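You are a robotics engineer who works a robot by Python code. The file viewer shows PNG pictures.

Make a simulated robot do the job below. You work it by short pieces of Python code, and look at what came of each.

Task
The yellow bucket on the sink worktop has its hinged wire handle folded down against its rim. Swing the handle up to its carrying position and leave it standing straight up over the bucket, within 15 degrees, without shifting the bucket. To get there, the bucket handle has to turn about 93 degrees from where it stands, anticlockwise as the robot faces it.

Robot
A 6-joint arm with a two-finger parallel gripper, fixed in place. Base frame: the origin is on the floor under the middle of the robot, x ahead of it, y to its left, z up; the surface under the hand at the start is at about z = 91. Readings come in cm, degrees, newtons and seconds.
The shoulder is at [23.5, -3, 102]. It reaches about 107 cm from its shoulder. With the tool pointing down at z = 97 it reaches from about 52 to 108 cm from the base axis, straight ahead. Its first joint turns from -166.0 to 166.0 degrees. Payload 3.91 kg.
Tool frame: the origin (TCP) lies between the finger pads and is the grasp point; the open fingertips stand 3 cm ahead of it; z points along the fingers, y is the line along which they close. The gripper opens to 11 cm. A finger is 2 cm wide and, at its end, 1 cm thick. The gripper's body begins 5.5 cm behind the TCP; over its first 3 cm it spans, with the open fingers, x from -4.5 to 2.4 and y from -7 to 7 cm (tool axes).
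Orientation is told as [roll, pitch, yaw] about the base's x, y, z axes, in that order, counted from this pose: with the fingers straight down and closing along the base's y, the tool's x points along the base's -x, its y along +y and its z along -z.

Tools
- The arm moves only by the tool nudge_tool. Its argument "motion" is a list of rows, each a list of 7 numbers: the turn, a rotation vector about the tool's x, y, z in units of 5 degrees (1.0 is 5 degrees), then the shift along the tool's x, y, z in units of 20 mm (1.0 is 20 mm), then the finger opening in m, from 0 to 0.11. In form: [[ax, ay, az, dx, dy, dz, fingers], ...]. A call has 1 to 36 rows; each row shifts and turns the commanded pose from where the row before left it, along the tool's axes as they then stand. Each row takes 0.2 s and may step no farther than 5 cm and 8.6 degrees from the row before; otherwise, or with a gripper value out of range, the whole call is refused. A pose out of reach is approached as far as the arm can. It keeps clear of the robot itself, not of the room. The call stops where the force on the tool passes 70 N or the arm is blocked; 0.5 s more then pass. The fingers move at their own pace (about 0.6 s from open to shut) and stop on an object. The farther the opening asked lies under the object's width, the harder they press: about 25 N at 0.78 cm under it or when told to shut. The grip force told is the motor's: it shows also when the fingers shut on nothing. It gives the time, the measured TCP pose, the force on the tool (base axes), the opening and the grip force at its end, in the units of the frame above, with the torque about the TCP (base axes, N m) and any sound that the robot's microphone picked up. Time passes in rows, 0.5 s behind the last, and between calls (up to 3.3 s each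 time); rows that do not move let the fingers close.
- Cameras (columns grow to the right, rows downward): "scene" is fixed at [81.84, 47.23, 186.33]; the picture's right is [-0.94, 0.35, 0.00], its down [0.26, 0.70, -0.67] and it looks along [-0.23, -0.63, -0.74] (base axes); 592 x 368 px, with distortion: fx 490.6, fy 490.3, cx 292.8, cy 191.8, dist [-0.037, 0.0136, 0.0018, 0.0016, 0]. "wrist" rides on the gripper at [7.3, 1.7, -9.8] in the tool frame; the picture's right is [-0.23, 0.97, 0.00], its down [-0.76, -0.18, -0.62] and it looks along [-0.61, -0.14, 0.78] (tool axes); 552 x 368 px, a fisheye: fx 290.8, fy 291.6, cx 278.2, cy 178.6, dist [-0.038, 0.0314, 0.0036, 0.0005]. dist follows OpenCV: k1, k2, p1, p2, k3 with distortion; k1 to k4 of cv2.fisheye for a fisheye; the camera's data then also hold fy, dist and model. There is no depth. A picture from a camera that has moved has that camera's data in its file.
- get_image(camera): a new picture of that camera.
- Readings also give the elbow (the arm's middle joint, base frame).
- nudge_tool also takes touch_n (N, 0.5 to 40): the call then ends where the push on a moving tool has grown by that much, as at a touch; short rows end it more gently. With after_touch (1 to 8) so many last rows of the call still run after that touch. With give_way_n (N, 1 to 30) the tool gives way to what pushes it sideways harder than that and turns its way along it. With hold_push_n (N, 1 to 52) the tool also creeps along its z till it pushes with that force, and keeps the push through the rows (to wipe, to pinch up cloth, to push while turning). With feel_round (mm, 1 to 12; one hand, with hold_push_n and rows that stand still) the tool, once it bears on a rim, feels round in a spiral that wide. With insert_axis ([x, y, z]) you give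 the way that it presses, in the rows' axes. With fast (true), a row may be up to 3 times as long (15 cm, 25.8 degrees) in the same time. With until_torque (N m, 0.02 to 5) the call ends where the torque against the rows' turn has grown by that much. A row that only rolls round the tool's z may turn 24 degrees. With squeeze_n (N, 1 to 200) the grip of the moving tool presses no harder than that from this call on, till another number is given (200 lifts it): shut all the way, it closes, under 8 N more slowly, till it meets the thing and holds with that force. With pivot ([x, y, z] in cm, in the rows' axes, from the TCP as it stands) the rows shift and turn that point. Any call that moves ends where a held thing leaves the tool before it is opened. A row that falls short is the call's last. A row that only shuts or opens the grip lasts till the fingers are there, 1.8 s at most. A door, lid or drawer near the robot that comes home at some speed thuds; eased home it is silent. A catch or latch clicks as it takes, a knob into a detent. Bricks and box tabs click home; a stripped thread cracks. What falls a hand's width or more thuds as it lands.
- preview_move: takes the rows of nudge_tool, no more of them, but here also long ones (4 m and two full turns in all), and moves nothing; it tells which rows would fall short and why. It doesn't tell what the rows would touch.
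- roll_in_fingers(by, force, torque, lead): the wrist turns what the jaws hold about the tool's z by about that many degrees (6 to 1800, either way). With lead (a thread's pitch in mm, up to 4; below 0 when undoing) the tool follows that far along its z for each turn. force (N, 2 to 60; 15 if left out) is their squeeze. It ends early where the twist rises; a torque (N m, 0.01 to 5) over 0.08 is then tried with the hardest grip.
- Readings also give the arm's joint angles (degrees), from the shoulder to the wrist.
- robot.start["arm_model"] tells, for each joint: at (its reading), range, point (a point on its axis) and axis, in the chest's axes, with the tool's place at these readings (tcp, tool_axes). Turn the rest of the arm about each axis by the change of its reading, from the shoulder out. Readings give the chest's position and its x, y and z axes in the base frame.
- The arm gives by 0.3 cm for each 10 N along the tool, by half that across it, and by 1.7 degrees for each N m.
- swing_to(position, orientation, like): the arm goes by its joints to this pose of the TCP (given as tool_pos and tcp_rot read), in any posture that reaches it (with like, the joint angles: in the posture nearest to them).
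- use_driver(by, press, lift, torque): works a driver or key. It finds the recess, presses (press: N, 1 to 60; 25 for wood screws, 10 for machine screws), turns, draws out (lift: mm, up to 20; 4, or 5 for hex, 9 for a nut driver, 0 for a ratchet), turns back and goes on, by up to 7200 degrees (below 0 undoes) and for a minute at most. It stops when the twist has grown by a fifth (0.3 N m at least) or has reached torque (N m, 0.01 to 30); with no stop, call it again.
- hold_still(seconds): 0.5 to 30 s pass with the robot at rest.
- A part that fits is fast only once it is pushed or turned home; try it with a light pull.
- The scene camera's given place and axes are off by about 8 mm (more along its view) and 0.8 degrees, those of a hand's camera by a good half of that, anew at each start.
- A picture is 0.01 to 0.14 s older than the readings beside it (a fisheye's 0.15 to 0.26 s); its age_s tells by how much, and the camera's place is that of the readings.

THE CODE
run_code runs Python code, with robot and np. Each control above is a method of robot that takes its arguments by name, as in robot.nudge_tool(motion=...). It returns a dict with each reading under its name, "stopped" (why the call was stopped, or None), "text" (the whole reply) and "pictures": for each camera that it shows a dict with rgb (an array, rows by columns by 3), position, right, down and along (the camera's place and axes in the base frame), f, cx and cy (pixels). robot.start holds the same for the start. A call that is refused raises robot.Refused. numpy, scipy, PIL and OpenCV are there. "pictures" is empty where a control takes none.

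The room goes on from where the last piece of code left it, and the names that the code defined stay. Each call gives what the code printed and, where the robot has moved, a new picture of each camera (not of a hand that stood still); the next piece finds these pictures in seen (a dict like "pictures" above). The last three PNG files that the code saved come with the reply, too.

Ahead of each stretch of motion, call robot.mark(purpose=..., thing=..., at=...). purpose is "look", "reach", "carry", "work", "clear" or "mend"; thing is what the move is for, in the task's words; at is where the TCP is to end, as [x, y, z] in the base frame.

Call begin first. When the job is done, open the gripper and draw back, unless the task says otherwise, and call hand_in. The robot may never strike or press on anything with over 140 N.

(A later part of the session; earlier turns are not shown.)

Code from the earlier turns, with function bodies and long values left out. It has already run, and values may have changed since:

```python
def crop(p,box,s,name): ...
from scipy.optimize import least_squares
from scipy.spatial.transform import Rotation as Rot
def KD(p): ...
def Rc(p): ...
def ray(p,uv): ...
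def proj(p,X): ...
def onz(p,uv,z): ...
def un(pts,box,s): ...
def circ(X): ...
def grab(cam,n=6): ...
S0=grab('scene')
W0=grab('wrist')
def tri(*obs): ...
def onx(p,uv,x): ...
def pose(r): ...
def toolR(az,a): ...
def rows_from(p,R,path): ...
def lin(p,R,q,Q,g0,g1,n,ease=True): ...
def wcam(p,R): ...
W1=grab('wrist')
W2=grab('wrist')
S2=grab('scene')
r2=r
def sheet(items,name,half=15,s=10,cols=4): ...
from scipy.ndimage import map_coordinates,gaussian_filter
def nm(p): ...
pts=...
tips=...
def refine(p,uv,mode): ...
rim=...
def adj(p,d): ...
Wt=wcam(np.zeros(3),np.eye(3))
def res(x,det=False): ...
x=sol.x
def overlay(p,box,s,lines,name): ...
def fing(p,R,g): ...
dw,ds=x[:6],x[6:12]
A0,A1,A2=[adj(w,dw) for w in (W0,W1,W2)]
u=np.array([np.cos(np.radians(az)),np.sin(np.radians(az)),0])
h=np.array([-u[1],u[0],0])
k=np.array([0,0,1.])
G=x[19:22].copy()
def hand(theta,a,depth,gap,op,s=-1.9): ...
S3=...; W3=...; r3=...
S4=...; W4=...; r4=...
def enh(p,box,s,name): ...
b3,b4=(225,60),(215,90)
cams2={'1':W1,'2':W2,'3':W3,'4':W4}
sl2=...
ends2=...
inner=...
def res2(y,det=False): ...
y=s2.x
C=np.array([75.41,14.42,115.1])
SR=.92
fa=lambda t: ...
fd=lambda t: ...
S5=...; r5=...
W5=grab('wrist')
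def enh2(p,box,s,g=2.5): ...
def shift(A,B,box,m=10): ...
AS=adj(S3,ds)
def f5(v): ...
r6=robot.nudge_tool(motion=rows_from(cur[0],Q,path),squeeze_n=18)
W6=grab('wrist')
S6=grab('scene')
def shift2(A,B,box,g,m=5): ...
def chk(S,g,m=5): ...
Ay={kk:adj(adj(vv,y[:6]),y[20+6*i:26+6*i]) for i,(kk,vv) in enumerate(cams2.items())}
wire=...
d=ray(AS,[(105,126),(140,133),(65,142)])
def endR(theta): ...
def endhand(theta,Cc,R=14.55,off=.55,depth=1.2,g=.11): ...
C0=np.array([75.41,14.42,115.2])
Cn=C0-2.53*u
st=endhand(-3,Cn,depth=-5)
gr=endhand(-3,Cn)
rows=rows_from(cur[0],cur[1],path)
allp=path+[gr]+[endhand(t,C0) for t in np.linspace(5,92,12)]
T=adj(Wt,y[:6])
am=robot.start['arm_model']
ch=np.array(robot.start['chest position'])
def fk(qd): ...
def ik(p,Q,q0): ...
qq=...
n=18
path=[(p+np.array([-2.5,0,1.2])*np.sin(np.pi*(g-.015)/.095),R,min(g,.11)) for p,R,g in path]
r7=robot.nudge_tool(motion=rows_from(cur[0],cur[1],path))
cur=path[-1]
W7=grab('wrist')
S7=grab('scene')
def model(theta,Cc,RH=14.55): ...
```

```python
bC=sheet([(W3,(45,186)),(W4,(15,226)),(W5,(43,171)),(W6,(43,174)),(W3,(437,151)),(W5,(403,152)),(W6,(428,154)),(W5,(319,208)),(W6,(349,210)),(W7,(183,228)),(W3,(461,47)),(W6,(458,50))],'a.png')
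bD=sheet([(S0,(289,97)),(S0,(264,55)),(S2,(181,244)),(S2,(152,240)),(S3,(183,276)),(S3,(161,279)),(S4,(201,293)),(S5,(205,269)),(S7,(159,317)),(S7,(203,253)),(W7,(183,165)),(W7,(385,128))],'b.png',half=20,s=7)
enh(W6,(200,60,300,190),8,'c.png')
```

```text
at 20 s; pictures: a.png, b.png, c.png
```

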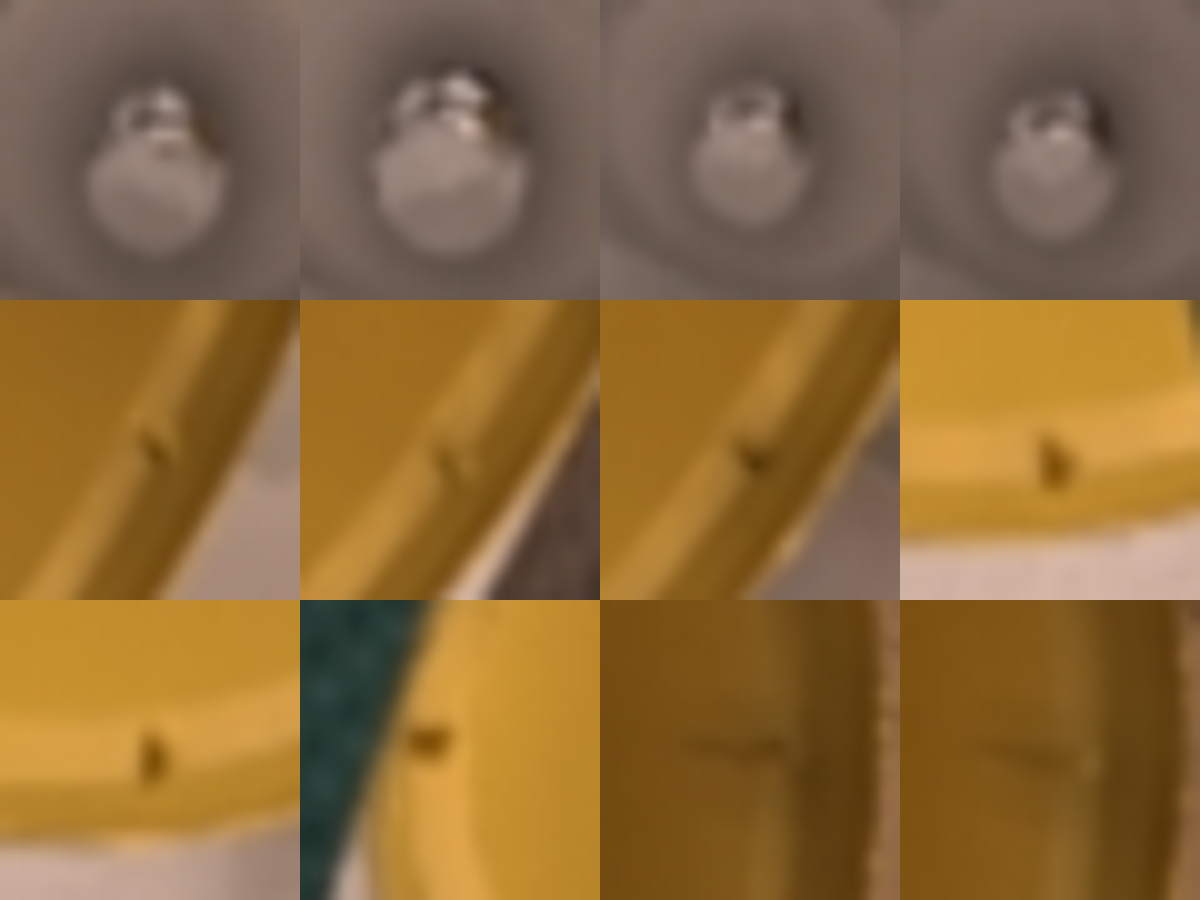

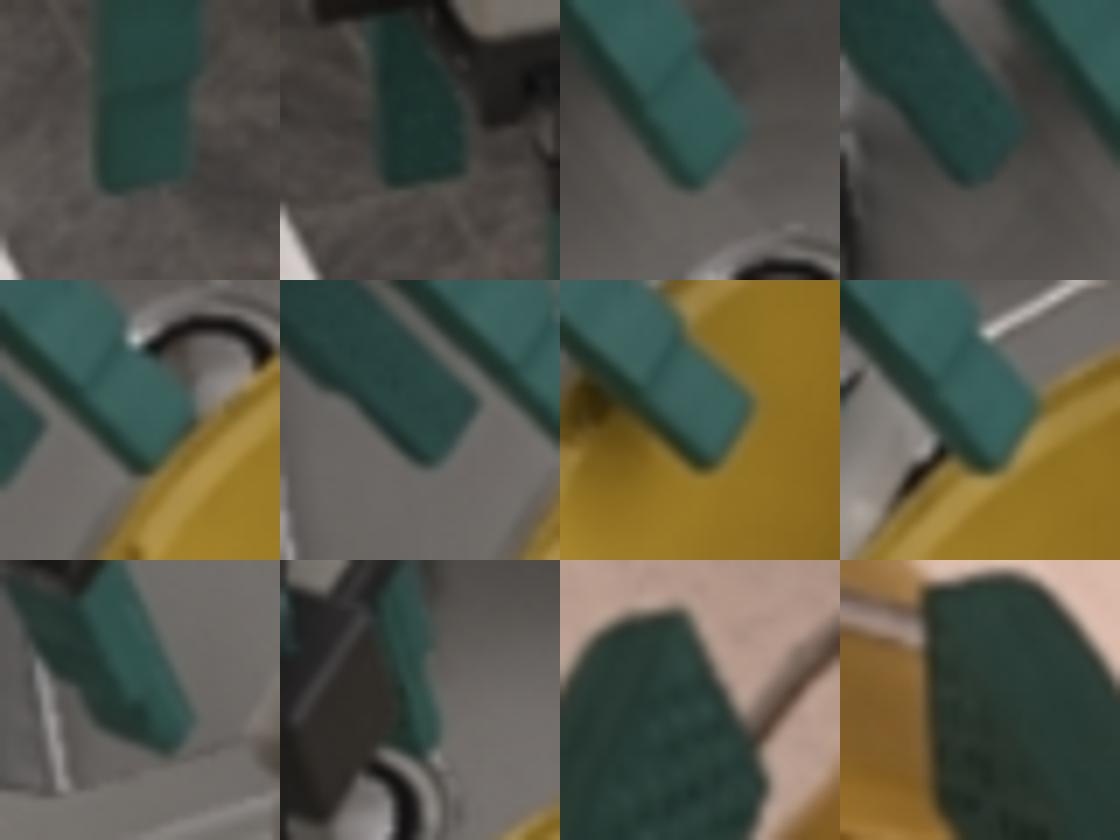

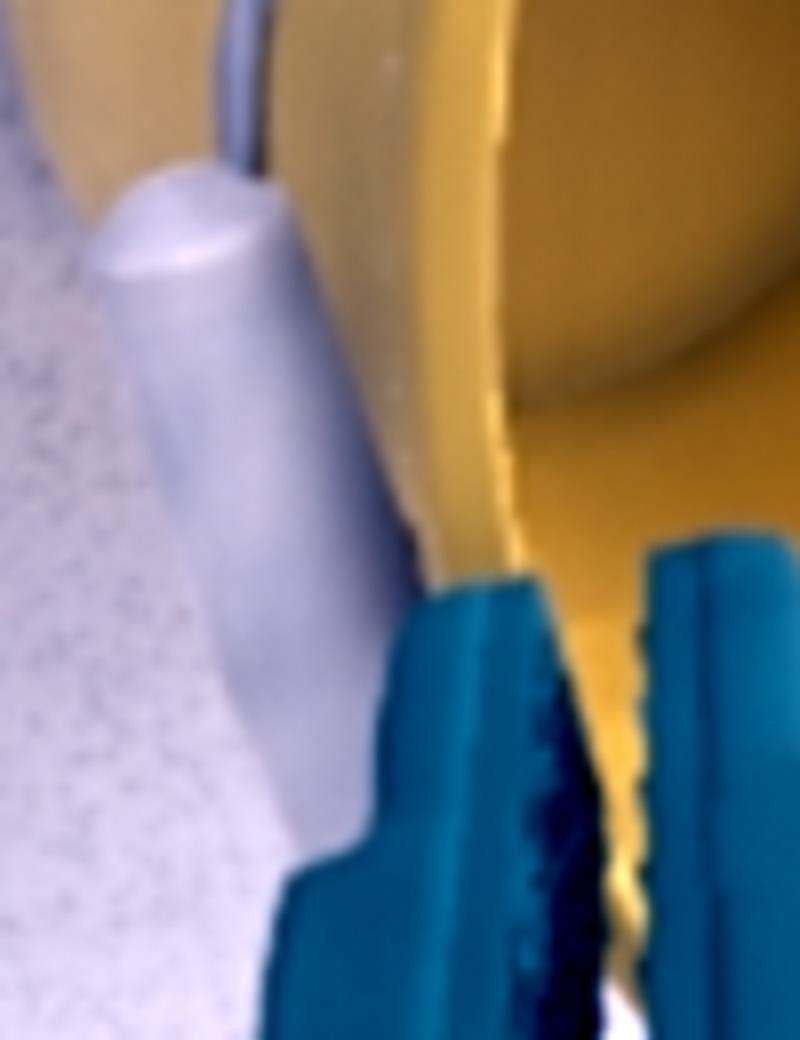

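```python
rr=robot.hold_still(seconds=.5);print(rr['tool_pos'],rr['tcp_rot'],rr['mean force'],rr['opening'])
W7b=grab('wrist');print(W7['position'],W7b['position'],W7['along'],W7b['along'])
d7,c=shift2(W7,W7b,(215,85,360,150),(0,0),4);print(d7,c)
b7=(200,70);b6=(200,60)
V_={'0':W0,'1':W1,'2':W2,'3':W3,'4':W4,'5':W5,'6':W6,'7':W7b,'S':S0}
def key(p):
    if p is W7: return '7'
    if p['model']!='fisheye': return 'S'
    return [a for a,b in V_.items() if b is p][0]
def O(l): return [(key(p),uv+(d7 if p is W7 else 0)) for p,uv in l]
static={'drain':O(pts['drain']),'plug':O(pts['plug']+[bC(155,190),bC(450,185),bC(749,171),bC(1053,183)])}
moving={'sp':O([pts['sp'][0],pts['sp'][1],pts['sp'][3],bC(790,750),bC(1085,760)]),'m2':O(pts['m2']+[bC(155,450),bC(452,462),bC(755,458)]),'m3':O([bC(1055,465),bC(152,760),bC(428,742)]),'hinge':O(pts['hinge'])}
sl3=sl2+[('6',un([(90,280),(135,440),(190,590),(225,690),(290,205),(340,345),(385,470)],b6,8)),
('7',un([(215,320),(360,277),(530,230),(700,195),(850,172),(955,157),(240,497),(400,468),(540,436),(700,408),(860,370),(1000,342)],b7,7)+d7)]
inner3=inner+[('1',rim[7][1]),('0',rim[8][1]),('6',un([(516,20),(503,160),(500,300),(510,440),(524,560)],b6,8)),('7',un([(235,695),(360,640),(500,590),(650,552),(800,533),(950,528),(1100,537)],b7,7)+d7)]
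ends3=ends2+[('6',un([(187,226)],b6,8)[0],-1,1.)]
tipsS=[(robot.start,bD(150,190)[1],[0,5.5+.7]),(robot.start,bD(428,184)[1],[0,-5.5]),(r2,bD(998,160)[1],[0,-3.05]),(r3,bD(458,437)[1],[0,-2.4]),(r2,bD(724,160)[1],[0,3.05+.6]),(r4,bD(735,438)[1],[0,3.0]),(r5,bD(1022,442)[1],[0,3.0]),(r7,bD(197,725)[1],[-1,-5.5])]
ks=list('01234567')
def unpack(z):
    d={};i=0
    for n_,l in (('w',6),('s',6),('tip',3),('sh5',2),('sh6',2),('rim',4),('G',3),('sl',5),('st',6),('mv',12),('n',48)): d[n_]=z[i:i+l];i+=l
    return d
def res3(z,det=False):
    d=unpack(z);cs={kk:adj(adj(V_[kk],d['w']),d['n'][6*i:6*i+6]) for i,kk in enumerate(ks)};cs['S']=adj(S0,d['s'])
    cb={kk:dict(c) for kk,c in cs.items()}
    for kk,s in (('5','sh5'),('6','sh6'),('7','sh6')): cb[kk]['position']=cs[kk]['position']-np.r_[d[s],0]
    o={'prior':np.r_[d['w']/[.3,.3,.5,.35,.35,.35],d['s']/[.6,.6,.9,.6,.6,.6],(d['tip']-[0,3,0])/[.15,.25,.15],(d['sh5']+.95*u[:2])/.05,(d['sh6']+2.53*u[:2])/.05],'noise':(d['n'].reshape(-1,6)/[.05,.05,.05,.15,.15,.15]).ravel()}
    T=adj(Wt,d['w']);tx,tz,ty=d['tip']
    o['tips']=np.concatenate([proj(T,[.97+tx,yy+np.sign(yy)*ty,tz])[0]-uv for uv,yy in tips]+[proj(T,[-.97+tx,-2.39-ty,tz])[0]-[239.75,167.6]])/.7
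    o['tipsS']=np.concatenate([proj(cs['S'],pose(r_)[0]+pose(r_)[1]@[xy[0]+tx,xy[1],tz])[0]-uv for r_,uv,xy in tipsS])/1.
    o['in']=np.concatenate([(np.linalg.norm(onz(cb[kk],uv,d['rim'][3])[:,:2]-d['rim'][:2],axis=1)-d['rim'][2])/.1 for kk,uv in inner3])
    Gc=d['G'];a,sr,bar,hl,hl2=d['sl'];a=np.radians(a);hh=np.array([-np.sin(a),np.cos(a),0]);e=[]
    for kk,uv in sl3:
        c=cb[kk];dd=ray(c,uv);n=np.cross(dd,hh);n/=np.linalg.norm(n,axis=1)[:,None];V=Gc-c['position'];b=dd@hh;s=(b*(dd@V)-V@hh)/(1-b*b)
        e.append((np.abs(n@V)-sr+bar*(s/4)**2)/np.linalg.norm(V)*c['f'])
    o['sl']=np.concatenate(e)/.8
    o['ends']=np.concatenate([(proj(cb[kk],Gc+s*hl*hh)[0]-uv)/1.5 for kk,uv,s,w in ends3]+[(proj(cb['7'],[Gc+hl2*hh,Gc-hl2*hh])-un([(168,415),(1040,242)],b7,7)-d7).ravel()/.8])
    for nn,grp,cc in (('st',static,cs),('mv',moving,cb)):
        for i,(kk,ob) in enumerate(grp.items()): o[kk]=np.concatenate([proj(cc[a_],d[nn][3*i:3*i+3])[0]-uv for a_,uv in ob])/.7
    return o if det else np.concatenate(list(o.values()))
z0=np.r_[dw,ds,0,3,0,-.95*u[:2],-2.53*u[:2],75.4,14.4,13.6,117.2,G,-42.3,.95,.08,4,4.3,x[25:31],x[31:37],88.2,18.4,116.2,x[37:40],np.zeros(48)]
s3=least_squares(res3,z0,loss='soft_l1');D3=unpack(s3.x);E3=unpack(np.sqrt(np.diag(np.linalg.inv(s3.jac.T@s3.jac))))
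for kk in D3:
    if kk!='n':print(kk,D3[kk].round(2),E3[kk].round(2))
for kk,vv in res3(s3.x,True).items(): print(kk,vv.round(1))
```

```text
[85.09, 5.59, 122.45] [0.1, -2.9, 137.6] [0.05, 0.07, -0.2] 10.96
[ 89.57  -0.9  131.81] [ 89.55  -0.91 131.82] [-0.3819  0.5389 -0.7508] [-0.3813  0.5393 -0.7508]
[0.4 1.6] 0.9391812308792706
w [-0.16 -0.35 -0.85  0.    0.01  0.11] [0.06 0.12 0.21 0.19 0.19 0.16]
s [-0.56  0.52 -0.74  0.84 -0.49  0.81] [0.35 0.52 0.35 0.34 0.25 0.24]
tip [0.14 3.44 0.09] [0.1  0.21 0.04]
sh5 [-0.7   0.64] [0.05 0.05]
sh6 [-1.86  1.69] [0.04 0.05]
rim [ 75.06  14.47  13.61 116.97] [0.09 0.12 0.09 0.2 ]
G [ 85.81   4.66 114.2 ] [0.09 0.12 0.2 ]
sl [-42.11   1.02   0.13   4.09   4.57] [0.29 0.02 0.02 0.07 0.06]
st [ 82.38 -27.74  72.55 102.45  -8.64  92.65] [0.25 0.38 0.85 0.26 0.21 0.42]
mv [ 64.92  23.44 116.21  77.94  27.83 115.89  87.93  18.25 116.1   65.25   3.6  115.02] [0.13 0.12 0.18 0.13 0.24 0.2  0.12 0.3  0.27 0.12 0.23 0.51]
prior [-0.5 -1.2 -1.7  0.   0.   0.3 -0.9  0.9 -0.8  1.4 -0.8  1.3  0.9  1.7  0.6  0.1  0.1  0.1 -0.3]
noise [-0.3  0.1  0.2  0.6 -0.   0.   0.  -0.2 -0.1 -0.7  0.1  0.3  1.   0.3 -0.3  0.6 -0.3 -2.5 -1.2  0.2 -0.3  0.   0.3 -0.3  0.5  0.  -0.6  0.  -0.2  0.1  0.
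  0.   0.   0.  -0.2  0.1  1.  -0.4  0.7 -0.4 -0.7  0.7 -0.2 -1.3  0.2 -1.   0.3 -0.1]
tips [ 0.1  1.  -0.6 -0.1 -0.2  0.2 -0.3 -0.   0.1  0.1 -0.2  0.1  0.4 -0.5]
tipsS [-0.7 -0.8  0.4 -0.4  1.6  0.   2.  -0.1 -0.5  0.8  0.6  0.1 -0.4  0.3 -1.5 -0.1]
in [-0.2  0.1  0.1  0.5  0.3 -0.2 -0.1 -0.3  0.2  0.4 -0.5 -0.   0.1  0.   0.2  0.3  0.4  1.7  0.1 -0.1 -0.1  0.2 -0.   0.4  0.5  0.1 -0.2 -0.2 -0.3 -0.2 -0.3
  0.  -0.  -0.  -0.1  0.1 -0.8 -0.8 -0.3  0.1  0.  -0.1 -0.3]
sl [-0.1 -0.9 -0.  -0.  -0.8  0.4  0.2 -0.6 -0.8  0.5 -0.8 -0.8  0.4  0.4 -0.1 -0.5 -0.6  0.6  0.3  0.5  0.1 -1.2  0.3 -0.4 -0.5 -0.8 -0.5  0.5 -0.6  0.5 -0.9
 -2.  -0.   0.5 -0.1  0.3  0.1 -0.4 -0.4 -0.1  0.1  0.9  1.1  0.9  1.2  1.3  0.9 -0.2  0.6  0.1  1. ]
ends [-0.   0.1 -0.7 -0.3  0.2 -0.2  0.2  0.  -0.6 -0.2  0.1 -0.5 -0.4 -0.  -0.   0.6  0.2  0.7 -0.  -0.5]
drain [ 0.2  0.  -0.3 -0.   0.1 -0.1 -0.2  0.1]
plug [ 1.5  0.3  0.2 -0.3 -1.4  0.1  0.3  0.1 -0.2 -0.1 -0.4 -0.2  0.2  0.2  0.5  0.2]
sp [-0.  -0.1  0.  -0.6 -0.3  0.1  0.8  0.4 -0.6 -0.1]
m2 [ 0.5  0.6 -0.2 -0.6  0.   1.4  0.3 -0.4  0.3  0.1 -1.  -0.6]
m3 [-0.3 -0.2  0.2  0.1 -0.1  0.1]
hinge [-0.5 -0.1  0.3  0.1]
at 21 s; pictures: scene, wrist
```

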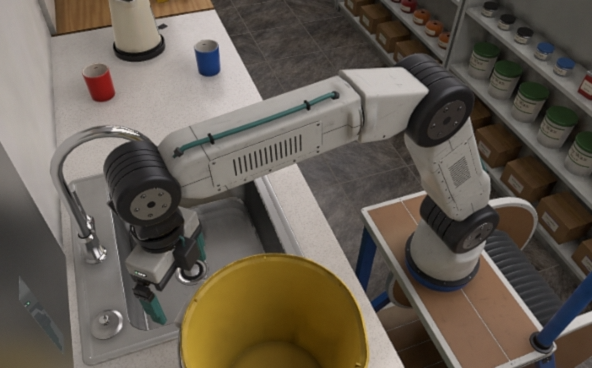

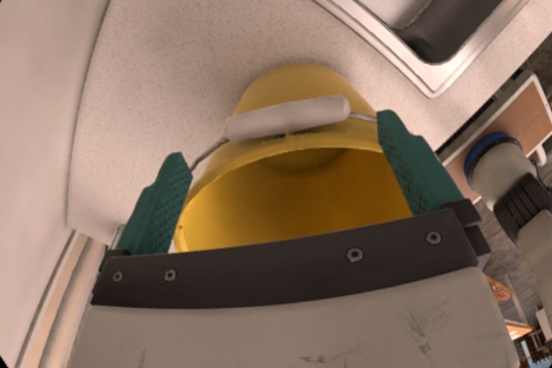

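```python
T=adj(Wt,D3['w']);_,sr,bar,hl,hl2=D3['sl']
def sleeve_tool(ed,en,v0):
    def f(v):
        hh=np.array([v[3],1,v[4]]);hh/=np.linalg.norm(hh);dd=ray(T,ed);n=np.cross(dd,hh);n/=np.linalg.norm(n,axis=1)[:,None];V=v[:3]-T['position'];b=dd@hh;s=(b*(dd@V)-V@hh)/(1-b*b)
        return np.r_[(np.abs(n@V)-sr+bar*(s/4)**2)/np.linalg.norm(V)*290,(proj(T,[v[:3]-hl2*hh,v[:3]+hl2*hh])-en).ravel(),v[4]/.005,(v[2]-v0[2])/.1]
    s=least_squares(f,np.r_[v0,0,0]);return s.x,s.fun
az=-42.3;u=np.array([np.cos(np.radians(az)),np.sin(np.radians(az)),0]);h=np.array([-u[1],u[0],0])
Gn=D3['G']+np.r_[D3['sh6'],0];pm,Rm=pose(rr)
v0=(Gn-pm)@Rm
v7,f7=sleeve_tool(refine(W7b,sl3[-1][1],'y'),un([(168,415),(1040,242)],b7,7)+d7,v0);print(v0.round(2),v7.round(3),f7.round(1))
Gn=pm+Rm@v7[:3];print(Gn)
want=np.array([-.83+.40,0,2.3])
Q=cur[1];q=Gn-Q@want;print(q,(q-cur[0])@Q)
mid=q-Q[:,2]*3.5
path=lin(cur[0],Q,mid,Q,.11,.11,3,ease=False)+[(q-Q[:,2]*dd,Q,.11) for dd in (2.4,1.4,.7,.25,0,0)]
r8=robot.nudge_tool(motion=rows_from(cur[0],Q,path),touch_n=4);cur=path[-1];print(r8['text'])
W8=grab('wrist');S8=grab('scene');chk(S8,(14,6))
enh(W8,(150,90,410,240),5,'c.png')
```

```text
[-0.93  0.19  8.31] [-0.691  0.336  8.286 -0.004 -0.   ] [ 0.3  0.4  0.6  0.1  0.3  0.5  0.6  0.2  0.3  0.6  0.2  0.4 -0.2  0.2  0.2 -0.1 -0.  -0.2]
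[ 84.0349211    6.07894722 114.20988552]
[ 84.44091158   5.70822696 116.48422899] [-0.11457453  0.34369008  5.92865573]
time_s: 23.4
tool_pos: [84.48, 5.7, 116.45]
tcp_rot: [0.1, -2.9, 137.6]
contact_force: [-0.2, 1.5, -0.3]
moment: [0.01, -0.02, -0.03]
opening: 10.96
gripper_force: 0.1
joint angles: [-7.4, 20.9, 0.0, 79.5, 2.2, 81.6, -130.5]
elbow: [42.54, -0.52, 140.58]
joints allow a turn about the tool's z of: [300.0, -40.0]
chest position: [23.5, -0.05, 102.04]
chest axes: [[1.0, 0.0, -0.0001], [0.0, 1.0, 0.0], [0.0001, 0.0, 1.0]]
floor [11.4  4.8] 0.96 u,h -2.56 0.04
spout [16.1  7.1] 0.98 u,h -2.52 0.11
right [15.7  7. ] 0.99 u,h -2.81 0.24
near [13.5  5.6] 0.89 u,h -2.5 0.03
at 23 s; pictures: scene, wrist, c.png
```

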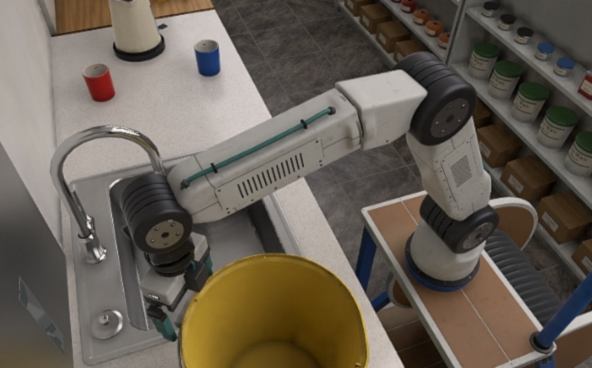

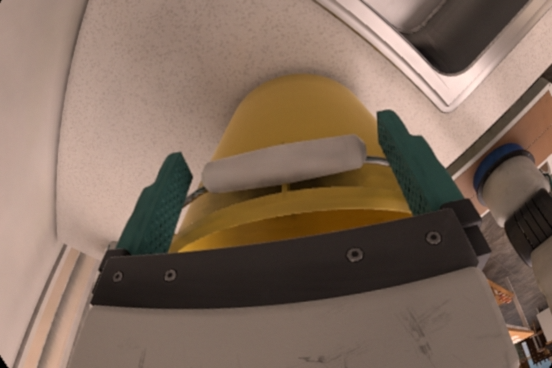

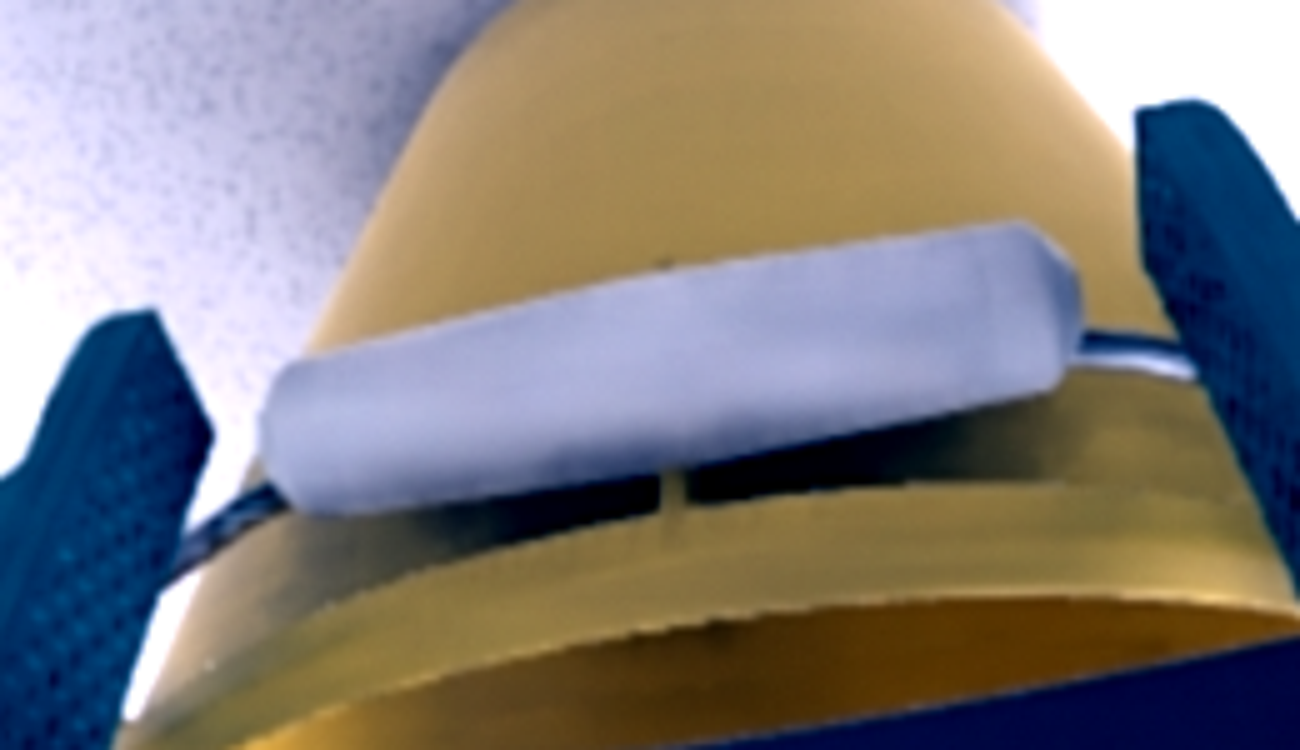

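```python
b8=(150,90)
ed8=un([(305,358),(450,320),(600,280),(760,251),(900,233),(1005,221),(340,518),(480,493),(620,474),(760,452),(900,424),(1030,395)],b8,5)
en8=un([(264,440),(1076,297)],b8,5)
for zz in (2.0,2.3,2.6):
    v8,f8=sleeve_tool(ed8,en8,np.array([-.4,0,zz]));print(v8.round(3),f8.round(1))
tx,tz,ty=D3['tip']
Tw=dict(T);Tw['rgb']=W8['rgb']
L=[(np.array([[tx-.97,s*(5.48+ty),-1],[tx-.97,s*(5.48+ty),tz],[tx+.97,s*(5.48+ty),tz],[tx+.97,s*(5.48+ty),-1]]),(255,0,0)) for s in(-1,1)]
v8,_=sleeve_tool(ed8,en8,np.array([-.4,0,2.3]))
L.append((np.array([[v8[0],s,v8[2]] for s in np.linspace(-5.57,5.57,20)]),(0,255,0)))
overlay(Tw,(150,90,410,240),5,L,'a.png')
```

```text
[-0.318  0.056  2.254 -0.008 -0.001] [-0.9 -0.8  0.6  0.6  0.  -0.   0.6 -1.  -0.5  0.1  0.2  0.3 -1.7  1.4  1.8 -0.4 -0.3  2.5]
[-0.414  0.043  2.395 -0.008 -0.001] [-0.7 -0.6  0.8  0.7  0.2  0.2  0.9 -0.7 -0.3  0.3  0.4  0.6 -0.8  1.2  1.  -0.3 -0.2  0.9]
[-0.513  0.029  2.54  -0.009 -0.   ] [-0.5 -0.4  1.   0.9  0.5  0.4  1.2 -0.4 -0.   0.6  0.7  0.9  0.1  1.   0.2 -0.1 -0.1 -0.6]
at 23 s; pictures: a.png
```

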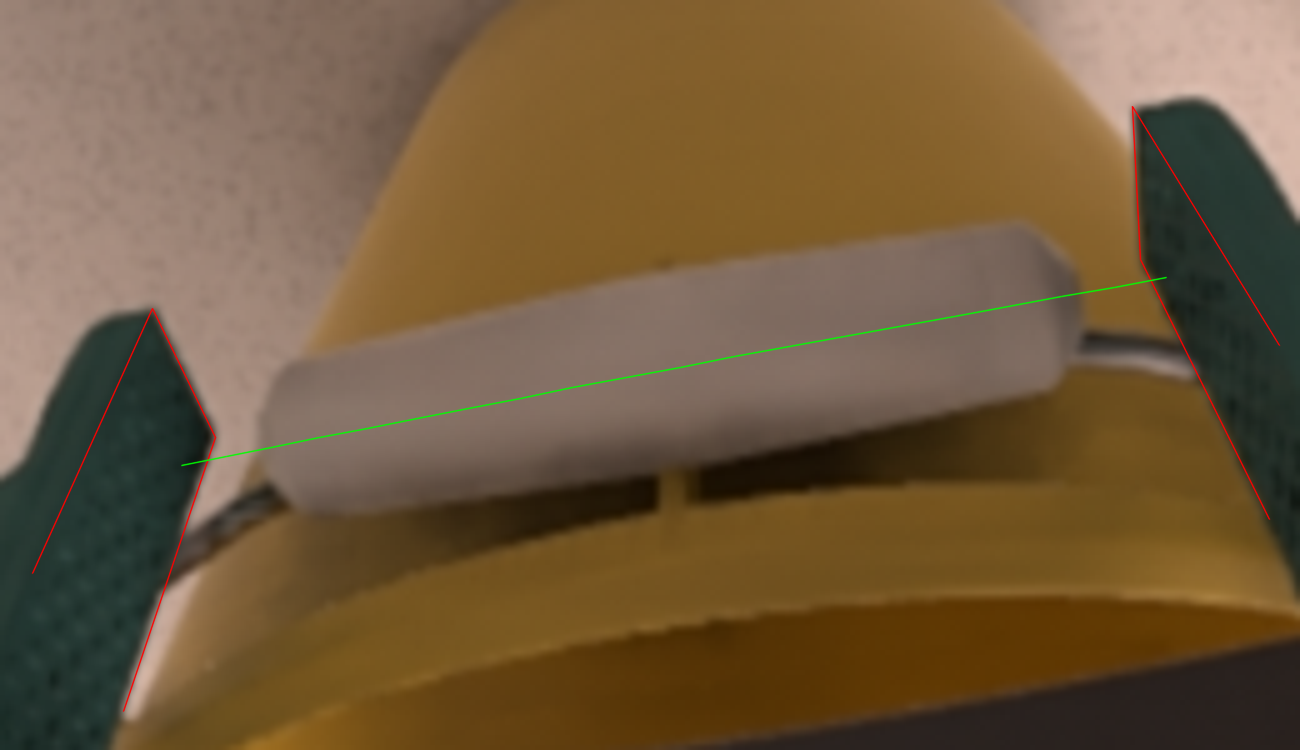

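```python
r9=robot.nudge_tool(motion=[[0,0,0,0,0,0,.102],[0,0,0,0,0,0,0.],[0,0,0,0,0,0,0.]],squeeze_n=15);print(r9['text'])
W9=grab('wrist');S9=grab('scene');chk(S9,(14,6))
crop(W9,(150,90,410,240),5,'c.png')
```

```text
time_s: 25.2
tool_pos: [84.44, 5.72, 116.41]
tcp_rot: [0.1, -2.9, 137.6]
contact_force: [-0.5, 0.5, -0.1]
mean force: [0.17, -0.19, 0.1]
moment: [-0.03, 0.01, 0.0]
opening: 8.99
gripper_force: 14.6
joint angles: [-7.4, 20.9, 0.0, 79.6, 2.2, 81.5, -130.5]
elbow: [42.41, -0.43, 140.61]
joints allow a turn about the tool's z of: [300.0, -40.0]
chest position: [23.5, -0.05, 102.04]
chest axes: [[1.0, 0.0, -0.0001], [0.0, 1.0, 0.0], [0.0001, 0.0, 1.0]]
floor [11.8  4.9] 0.97 u,h -2.64 0.02
spout [16.5  7.2] 0.98 u,h -2.58 0.1
right [15.   5.7] 0.99 u,h -2.62 0.05
near [13.8  5.7] 0.94 u,h -2.55 0.02
at 25 s; pictures: scene, wrist, c.png
```

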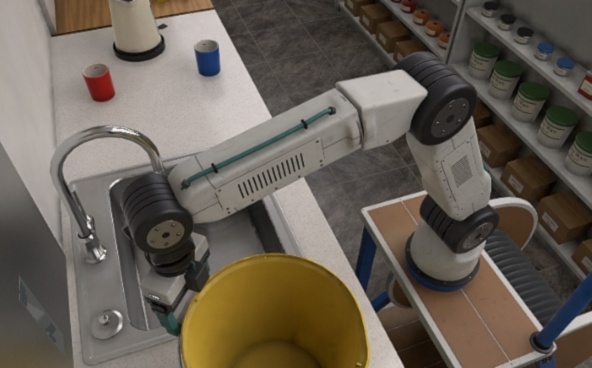

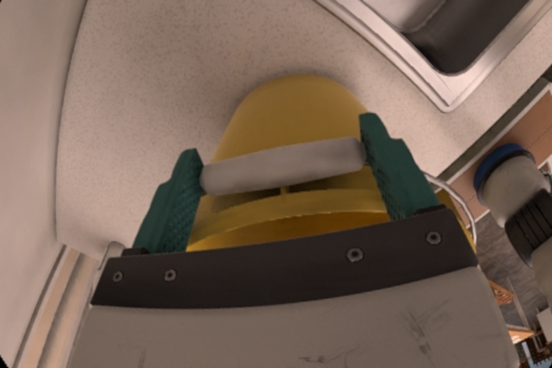

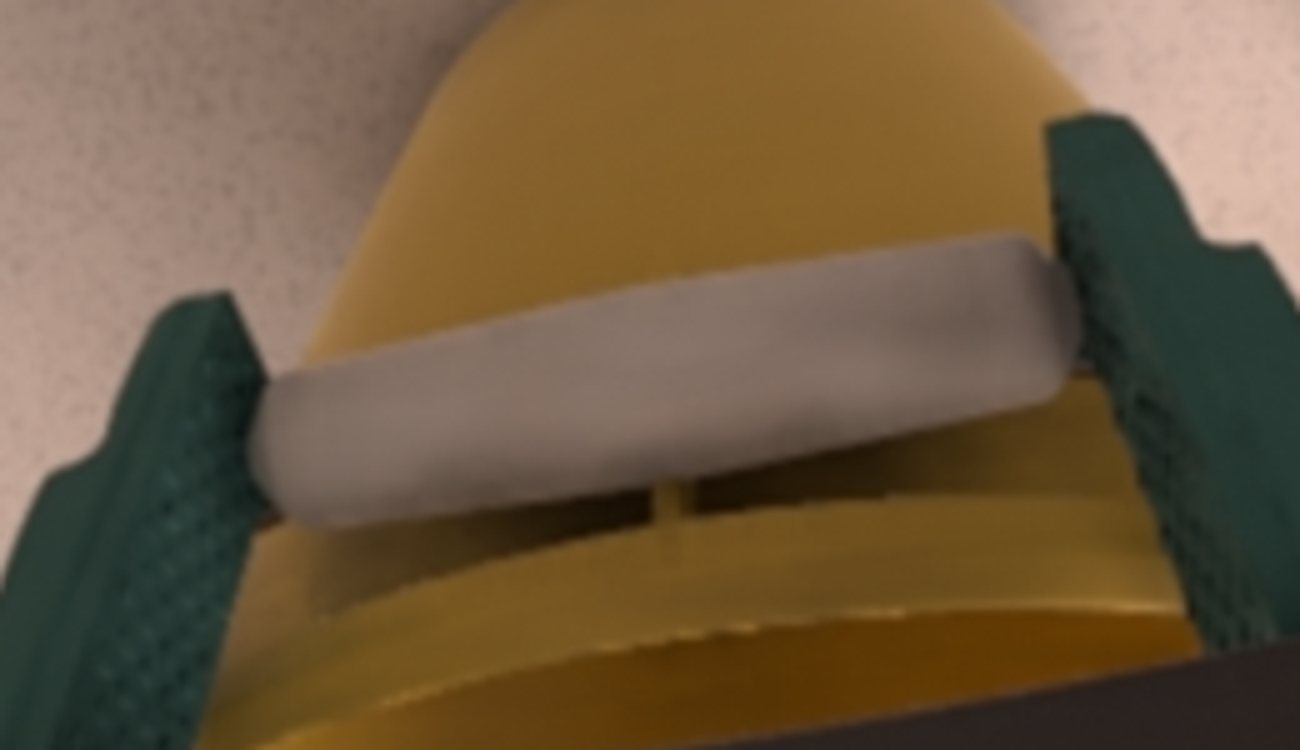

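```python
Qg=cur[1];ht=np.array([-15.07,0,2.35]);Hc=cur[0]+Qg@ht;print(Hc)
def arc(theta,off):
    Q=Qg@Rot.from_rotvec([0,np.radians(theta+3),0]).as_matrix()
    return Hc+off-Q@ht,Q,0.
print(arc(90,0)[1][:,0])
if arc(90,0)[1][2,0]<0:
    def arc(theta,off):
        Q=Qg@Rot.from_rotvec([0,-np.radians(theta+3),0]).as_matrix()
        return Hc+off-Q@ht,Q,0.
assert arc(90,0)[1][2,0]>.99
ss=lambda t:(lambda s:s*s*(3-2*s))(np.clip(t,0,1))
ts=np.r_[-2,0,np.arange(3,52,3),53,54,54]
path=[arc(t,2.6*u*ss((t-3)/48)) for t in ts]
robot.mark(purpose="work",thing="bucket handle",at=arc(90,2.6*u)[0].round(1).tolist())
r10=robot.nudge_tool(motion=rows_from(cur[0],cur[1],path),touch_n=8);cur=path[-1];print(r10['text'],cur[0])
W10=grab('wrist');S10=grab('scene');chk(S10,(0,0),7)
```

```text
[ 73.2368186   15.93896975 114.92615245]
[ 0. -0.  1.]
time_s: 31.7
tool_pos: [80.23, 9.38, 128.59]
tcp_rot: [-0.5, 53.9, 137.2]
contact_force: [-0.2, -1.2, -0.2]
moment: [0.04, -0.01, 0.02]
opening: 8.99
gripper_force: 14.3
joint angles: [-27.8, 4.3, 0.0, 96.4, -55.2, 67.6, -92.5]
elbow: [29.73, 0.57, 144.41]
joints allow a turn about the tool's z of: [260.0, -80.0]
chest position: [23.5, -0.05, 102.04]
chest axes: [[1.0, 0.0, -0.0001], [0.0, 1.0, 0.0], [0.0001, 0.0, 1.0]] [ 80.29709669   9.49819499 128.49933389]
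floor [2.5 1.3] 0.91 u,h -0.59 0.06
spout [4.1 2.3] 0.99 u,h -0.67 0.1
right [-7.5 -2.4] 0.22 u,h 1.3 0.05
near [1.9 4.8] 0.58 u,h -0.72 0.63
at 32 s; pictures: scene, wrist
```

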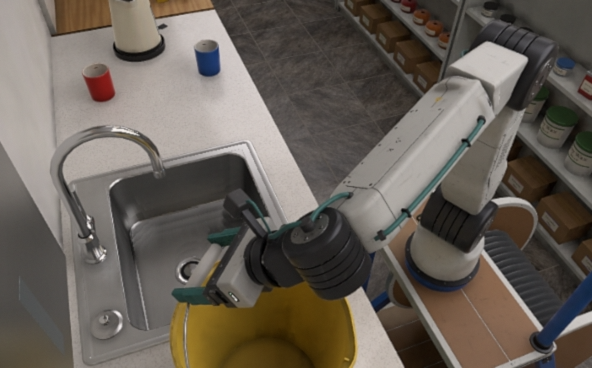

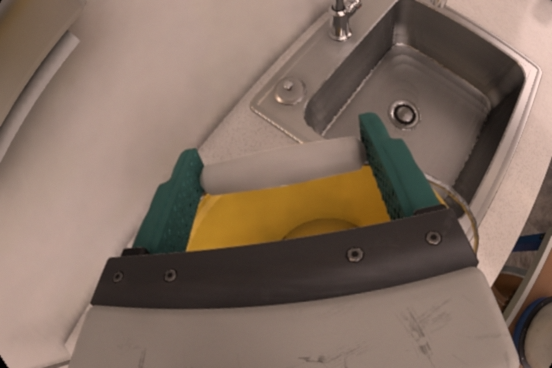

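```python
stl=np.array([-.52,0,2.35]);Snow=cur[0]+cur[1]@stl;H0=Hc+2.6*u
th0=np.degrees(np.arccos(((Snow-H0)@u+.63)/14.55));dz=(Snow-H0)[2]-14.55*np.sin(np.radians(th0));print(th0,dz)
def arc2(t):
    f=(t-th0)/(90-th0);Q=arc(54+f*37,0)[1];tt=np.radians(t)
    S=H0-.63*u*(1-ss((t-th0)/24))+k*dz+14.55*(u*np.cos(tt)+k*np.sin(tt))
    return S-Q@stl,Q,0.
path=[arc2(t) for t in np.r_[52,54,np.arange(57,88,3),89,90,90,90]]
robot.mark(purpose="work",thing="bucket handle",at=path[-1][0].round(1).tolist())
r11=robot.nudge_tool(motion=rows_from(cur[0],cur[1],path),touch_n=10);cur=path[-1];print(r11['text'],cur[0])
W11=grab('wrist');S11=grab('scene');chk(S11,(0,0),7)
crop(S11,(130,200,400,368),4,'a.png')
```

```text
50.869906327886184 0.48454332159552393
time_s: 36.3
tool_pos: [73.41, 15.77, 130.67]
tcp_rot: [-177.4, 88.6, -39.7]
contact_force: [0.2, -0.6, 7.2]
mean force: [0.59, -0.16, 5.69]
moment: [-0.11, -0.06, 0.04]
opening: 8.99
gripper_force: 14.9
joint angles: [-43.0, 3.8, 0.0, 111.4, -93.3, 86.3, -64.6]
elbow: [28.53, 1.5, 144.62]
joints allow a turn about the tool's z of: [230.0, -100.0]
chest position: [23.48, -0.05, 102.04]
chest axes: [[1.0, 0.0, 0.0001], [0.0, 1.0, 0.0], [-0.0001, 0.0, 1.0]] [ 73.41805204  15.77962594 130.43960341]
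floor [5.4 0.2] 0.32 u,h -1.03 -0.39
spout [3.2 1. ] 0.96 u,h -0.48 -0.04
right [-7.5 -7.5] 0.16 u,h 1.64 -0.86
near [2.6 1.2] 0.83 u,h -0.5 0.02
at 36 s; pictures: scene, wrist, a.png
```

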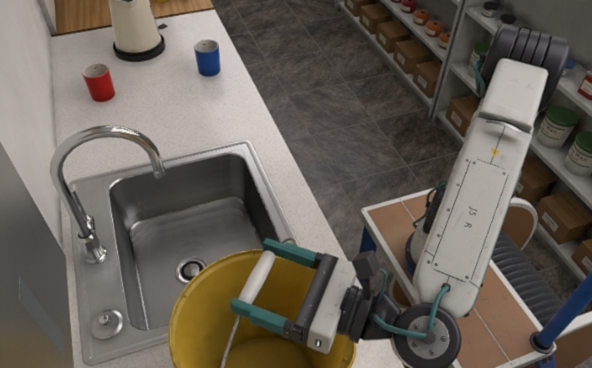

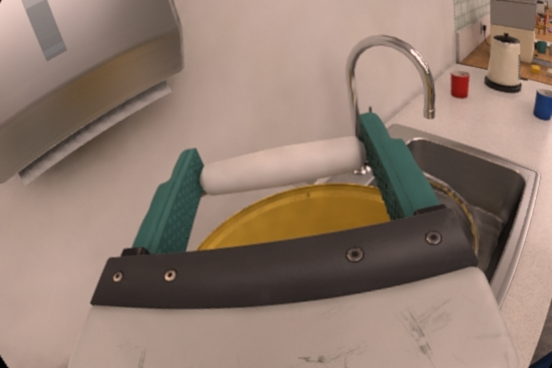

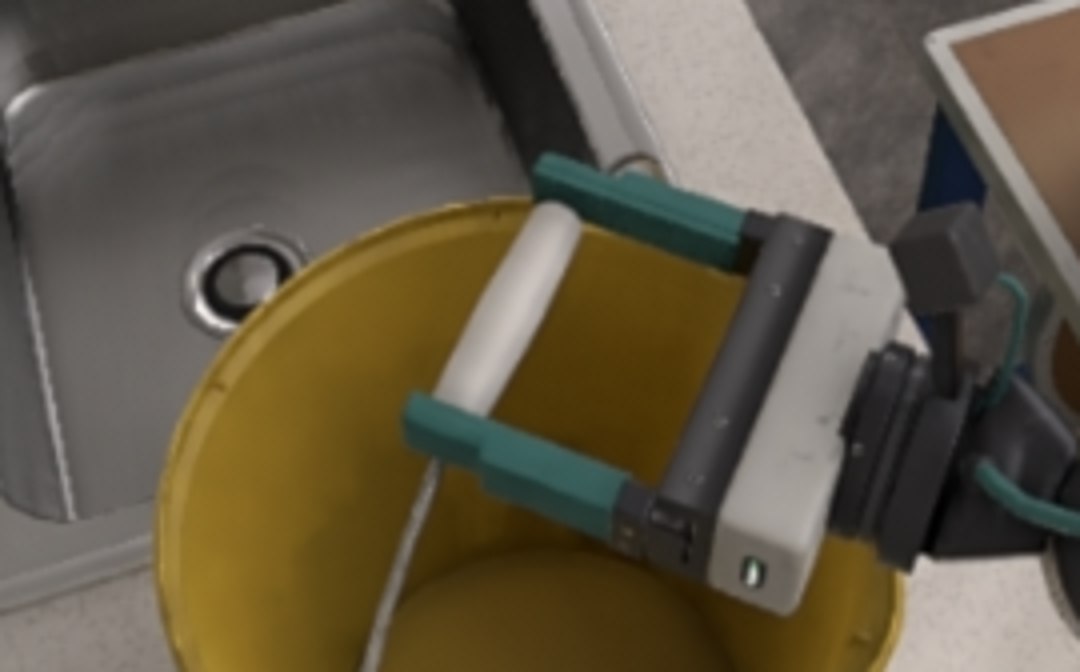

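```python
q=cur[0]+.17*k-.35*u;Q=cur[1]
qend=q+8*k-7*u
robot.mark(purpose="clear",thing="bucket handle",at=qend.round(1).tolist())
path=[(q,Q,0.),(q,Q,.10),(q,Q,.11)]
r12=robot.nudge_tool(motion=rows_from(cur[0],Q,path));cur=path[-1];print(r12['text'])
W12=grab('wrist');S12=grab('scene');chk(S12,(0,0),7)
crop(S12,(130,200,400,368),4,'a.png')
```

```text
time_s: 37.8
tool_pos: [73.26, 15.98, 130.52]
tcp_rot: [172.5, 89.0, -49.6]
contact_force: [0.4, -0.4, -0.7]
mean force: [-0.3, -0.4, 0.11]
moment: [0.02, 0.03, -0.01]
opening: 10.99
gripper_force: 0.1
joint angles: [-43.4, 3.7, 0.0, 111.3, -92.8, 86.5, -65.0]
elbow: [28.58, 1.98, 144.52]
joints allow a turn about the tool's z of: [230.0, -100.0]
chest position: [23.5, -0.05, 102.04]
chest axes: [[1.0, 0.0, -0.0001], [0.0, 1.0, 0.0], [0.0001, 0.0, 1.0]]
floor [6.4 0.8] 0.3 u,h -1.27 -0.35
spout [3.2 2. ] 0.97 u,h -0.53 0.11
right [-7.5 -6.4] 0.47 u,h 1.57 -0.66
near [2.6 1.5] 0.77 u,h -0.52 0.07
at 38 s; pictures: scene, wrist, a.png
```

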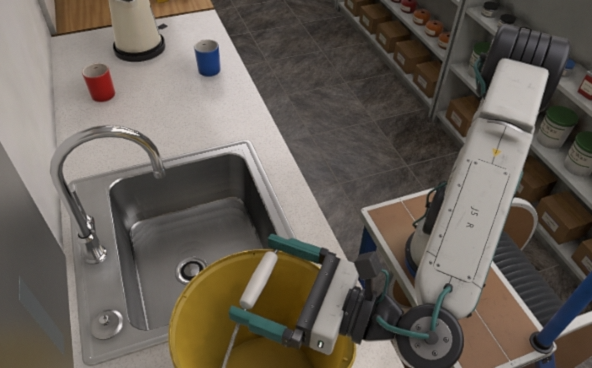

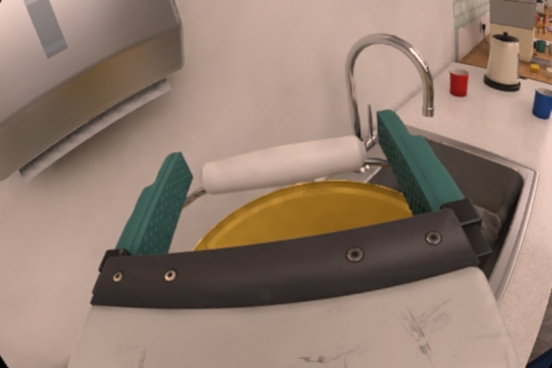

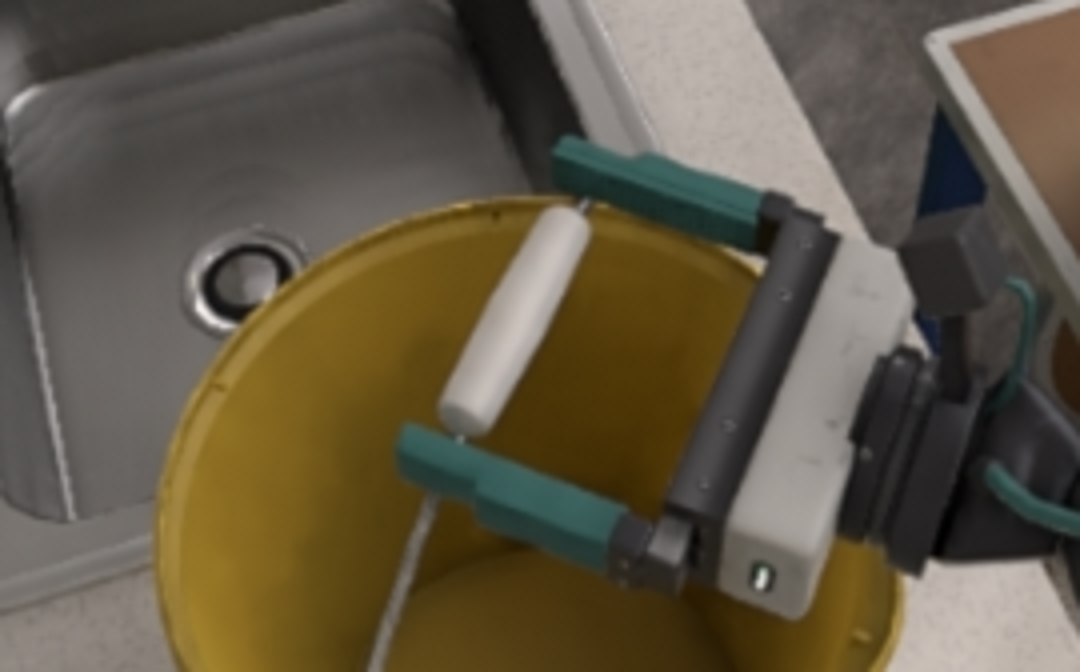

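```python
qend=cur[0]+10*k-8*u
rows=rows_from(cur[0],cur[1],lin(cur[0],cur[1],qend,cur[1],.11,.11,7))
pv=robot.preview_move(motion=rows);print(pv['text'])
if 'every row' in pv['text']:
    robot.mark(purpose="clear",thing="bucket handle",at=qend.round(1).tolist())
    r13=robot.nudge_tool(motion=rows);print(r13['text'])
    S13a=grab('scene');robot.hold_still(seconds=2)
    W13=grab('wrist');S13=grab('scene');chk(S13,(2,1),4)
    print('sleeve drift px',shift2(S12,S13,(238,262,270,302),(0,0),4),shift2(S13a,S13,(238,262,270,302),(0,0),4))
    Cf=np.r_[D3['rim'][:2],115.45]-.5*u
    L=[]
    for t,col in ((75,(255,0,0)),(90,(0,255,0)),(105,(255,0,0))): L.append((model(t,Cf)[1][0],col))
    overlay(adj(S13,D3['s']),(130,200,400,368),4,L,'a.png')
    overlay(adj(W13,D3['w']),(100,60,460,280),3,L,'b.png')
```

```text
every row is in reach
time_s: 39.7
tool_pos: [67.28, 21.22, 140.56]
tcp_rot: [173.4, 89.0, -48.9]
contact_force: [0.1, -0.4, 0.0]
moment: [0.01, 0.02, 0.01]
opening: 10.99
gripper_force: 0.1
joint angles: [-53.1, 0.6, 0.0, 101.1, -89.9, 95.4, -78.4]
elbow: [26.22, 0.64, 144.95]
joints allow a turn about the tool's z of: [250.0, -90.0]
chest position: [23.5, -0.05, 102.04]
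chest axes: [[1.0, 0.0, -0.0001], [0.0, 1.0, 0.0], [0.0001, 0.0, 1.0]]
floor [5.5 1.8] 0.31 u,h -1.19 -0.08
spout [3.1 1.8] 0.98 u,h -0.51 0.08
right [3.2 1.5] 0.99 u,h -0.58 0.06
near [2.8 1.4] 0.8 u,h -0.54 0.04
sleeve drift px (array([-0.2,  0.3]), np.float64(0.9968106645883487)) (array([0., 0.]), np.float64(0.9999345339633872))
at 42 s; pictures: scene, wrist, a.png, b.png
```

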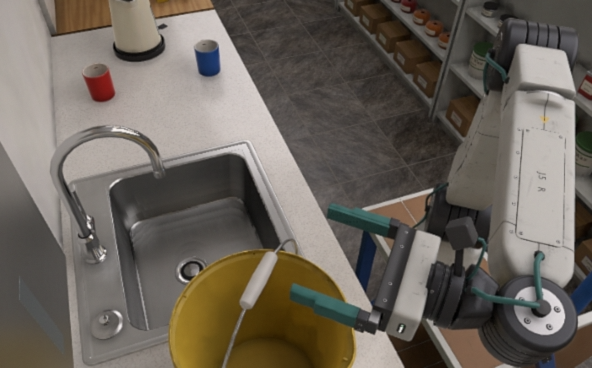

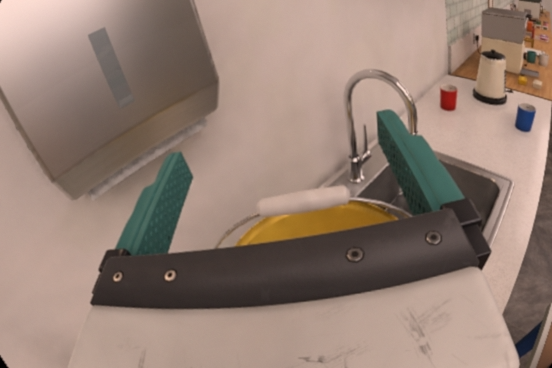

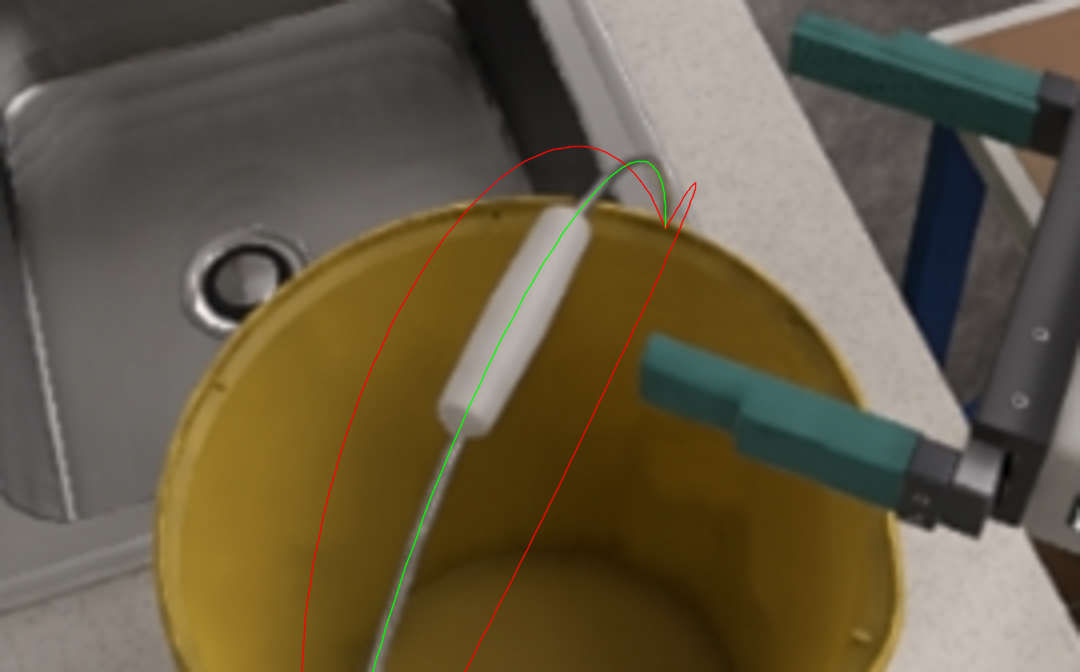

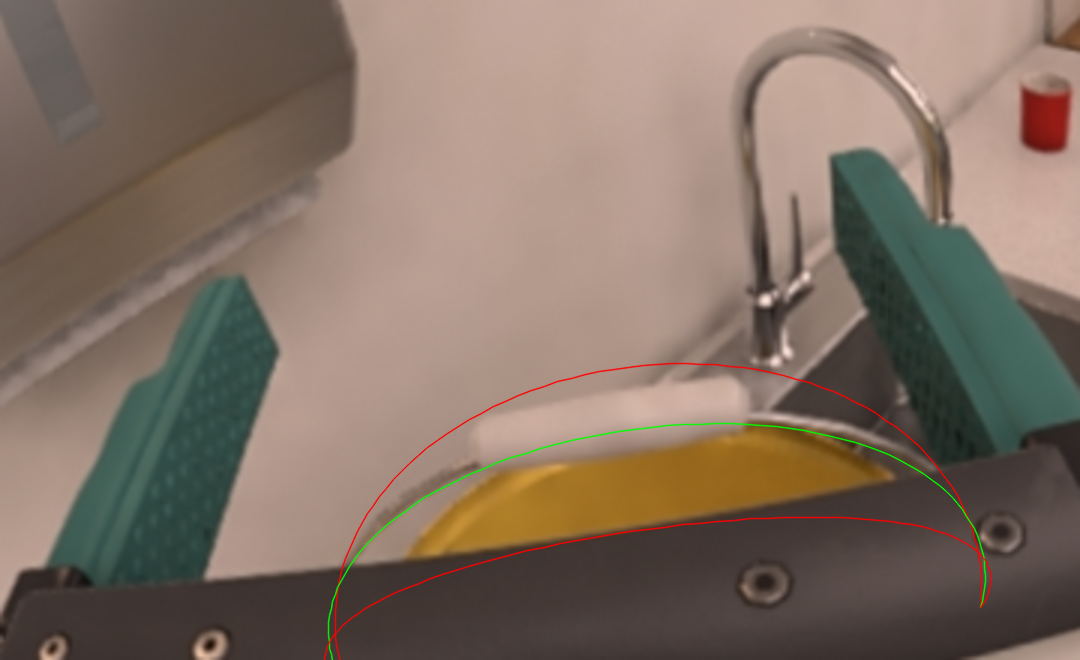

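Request:
hand_in()

```text
Handed in.
```

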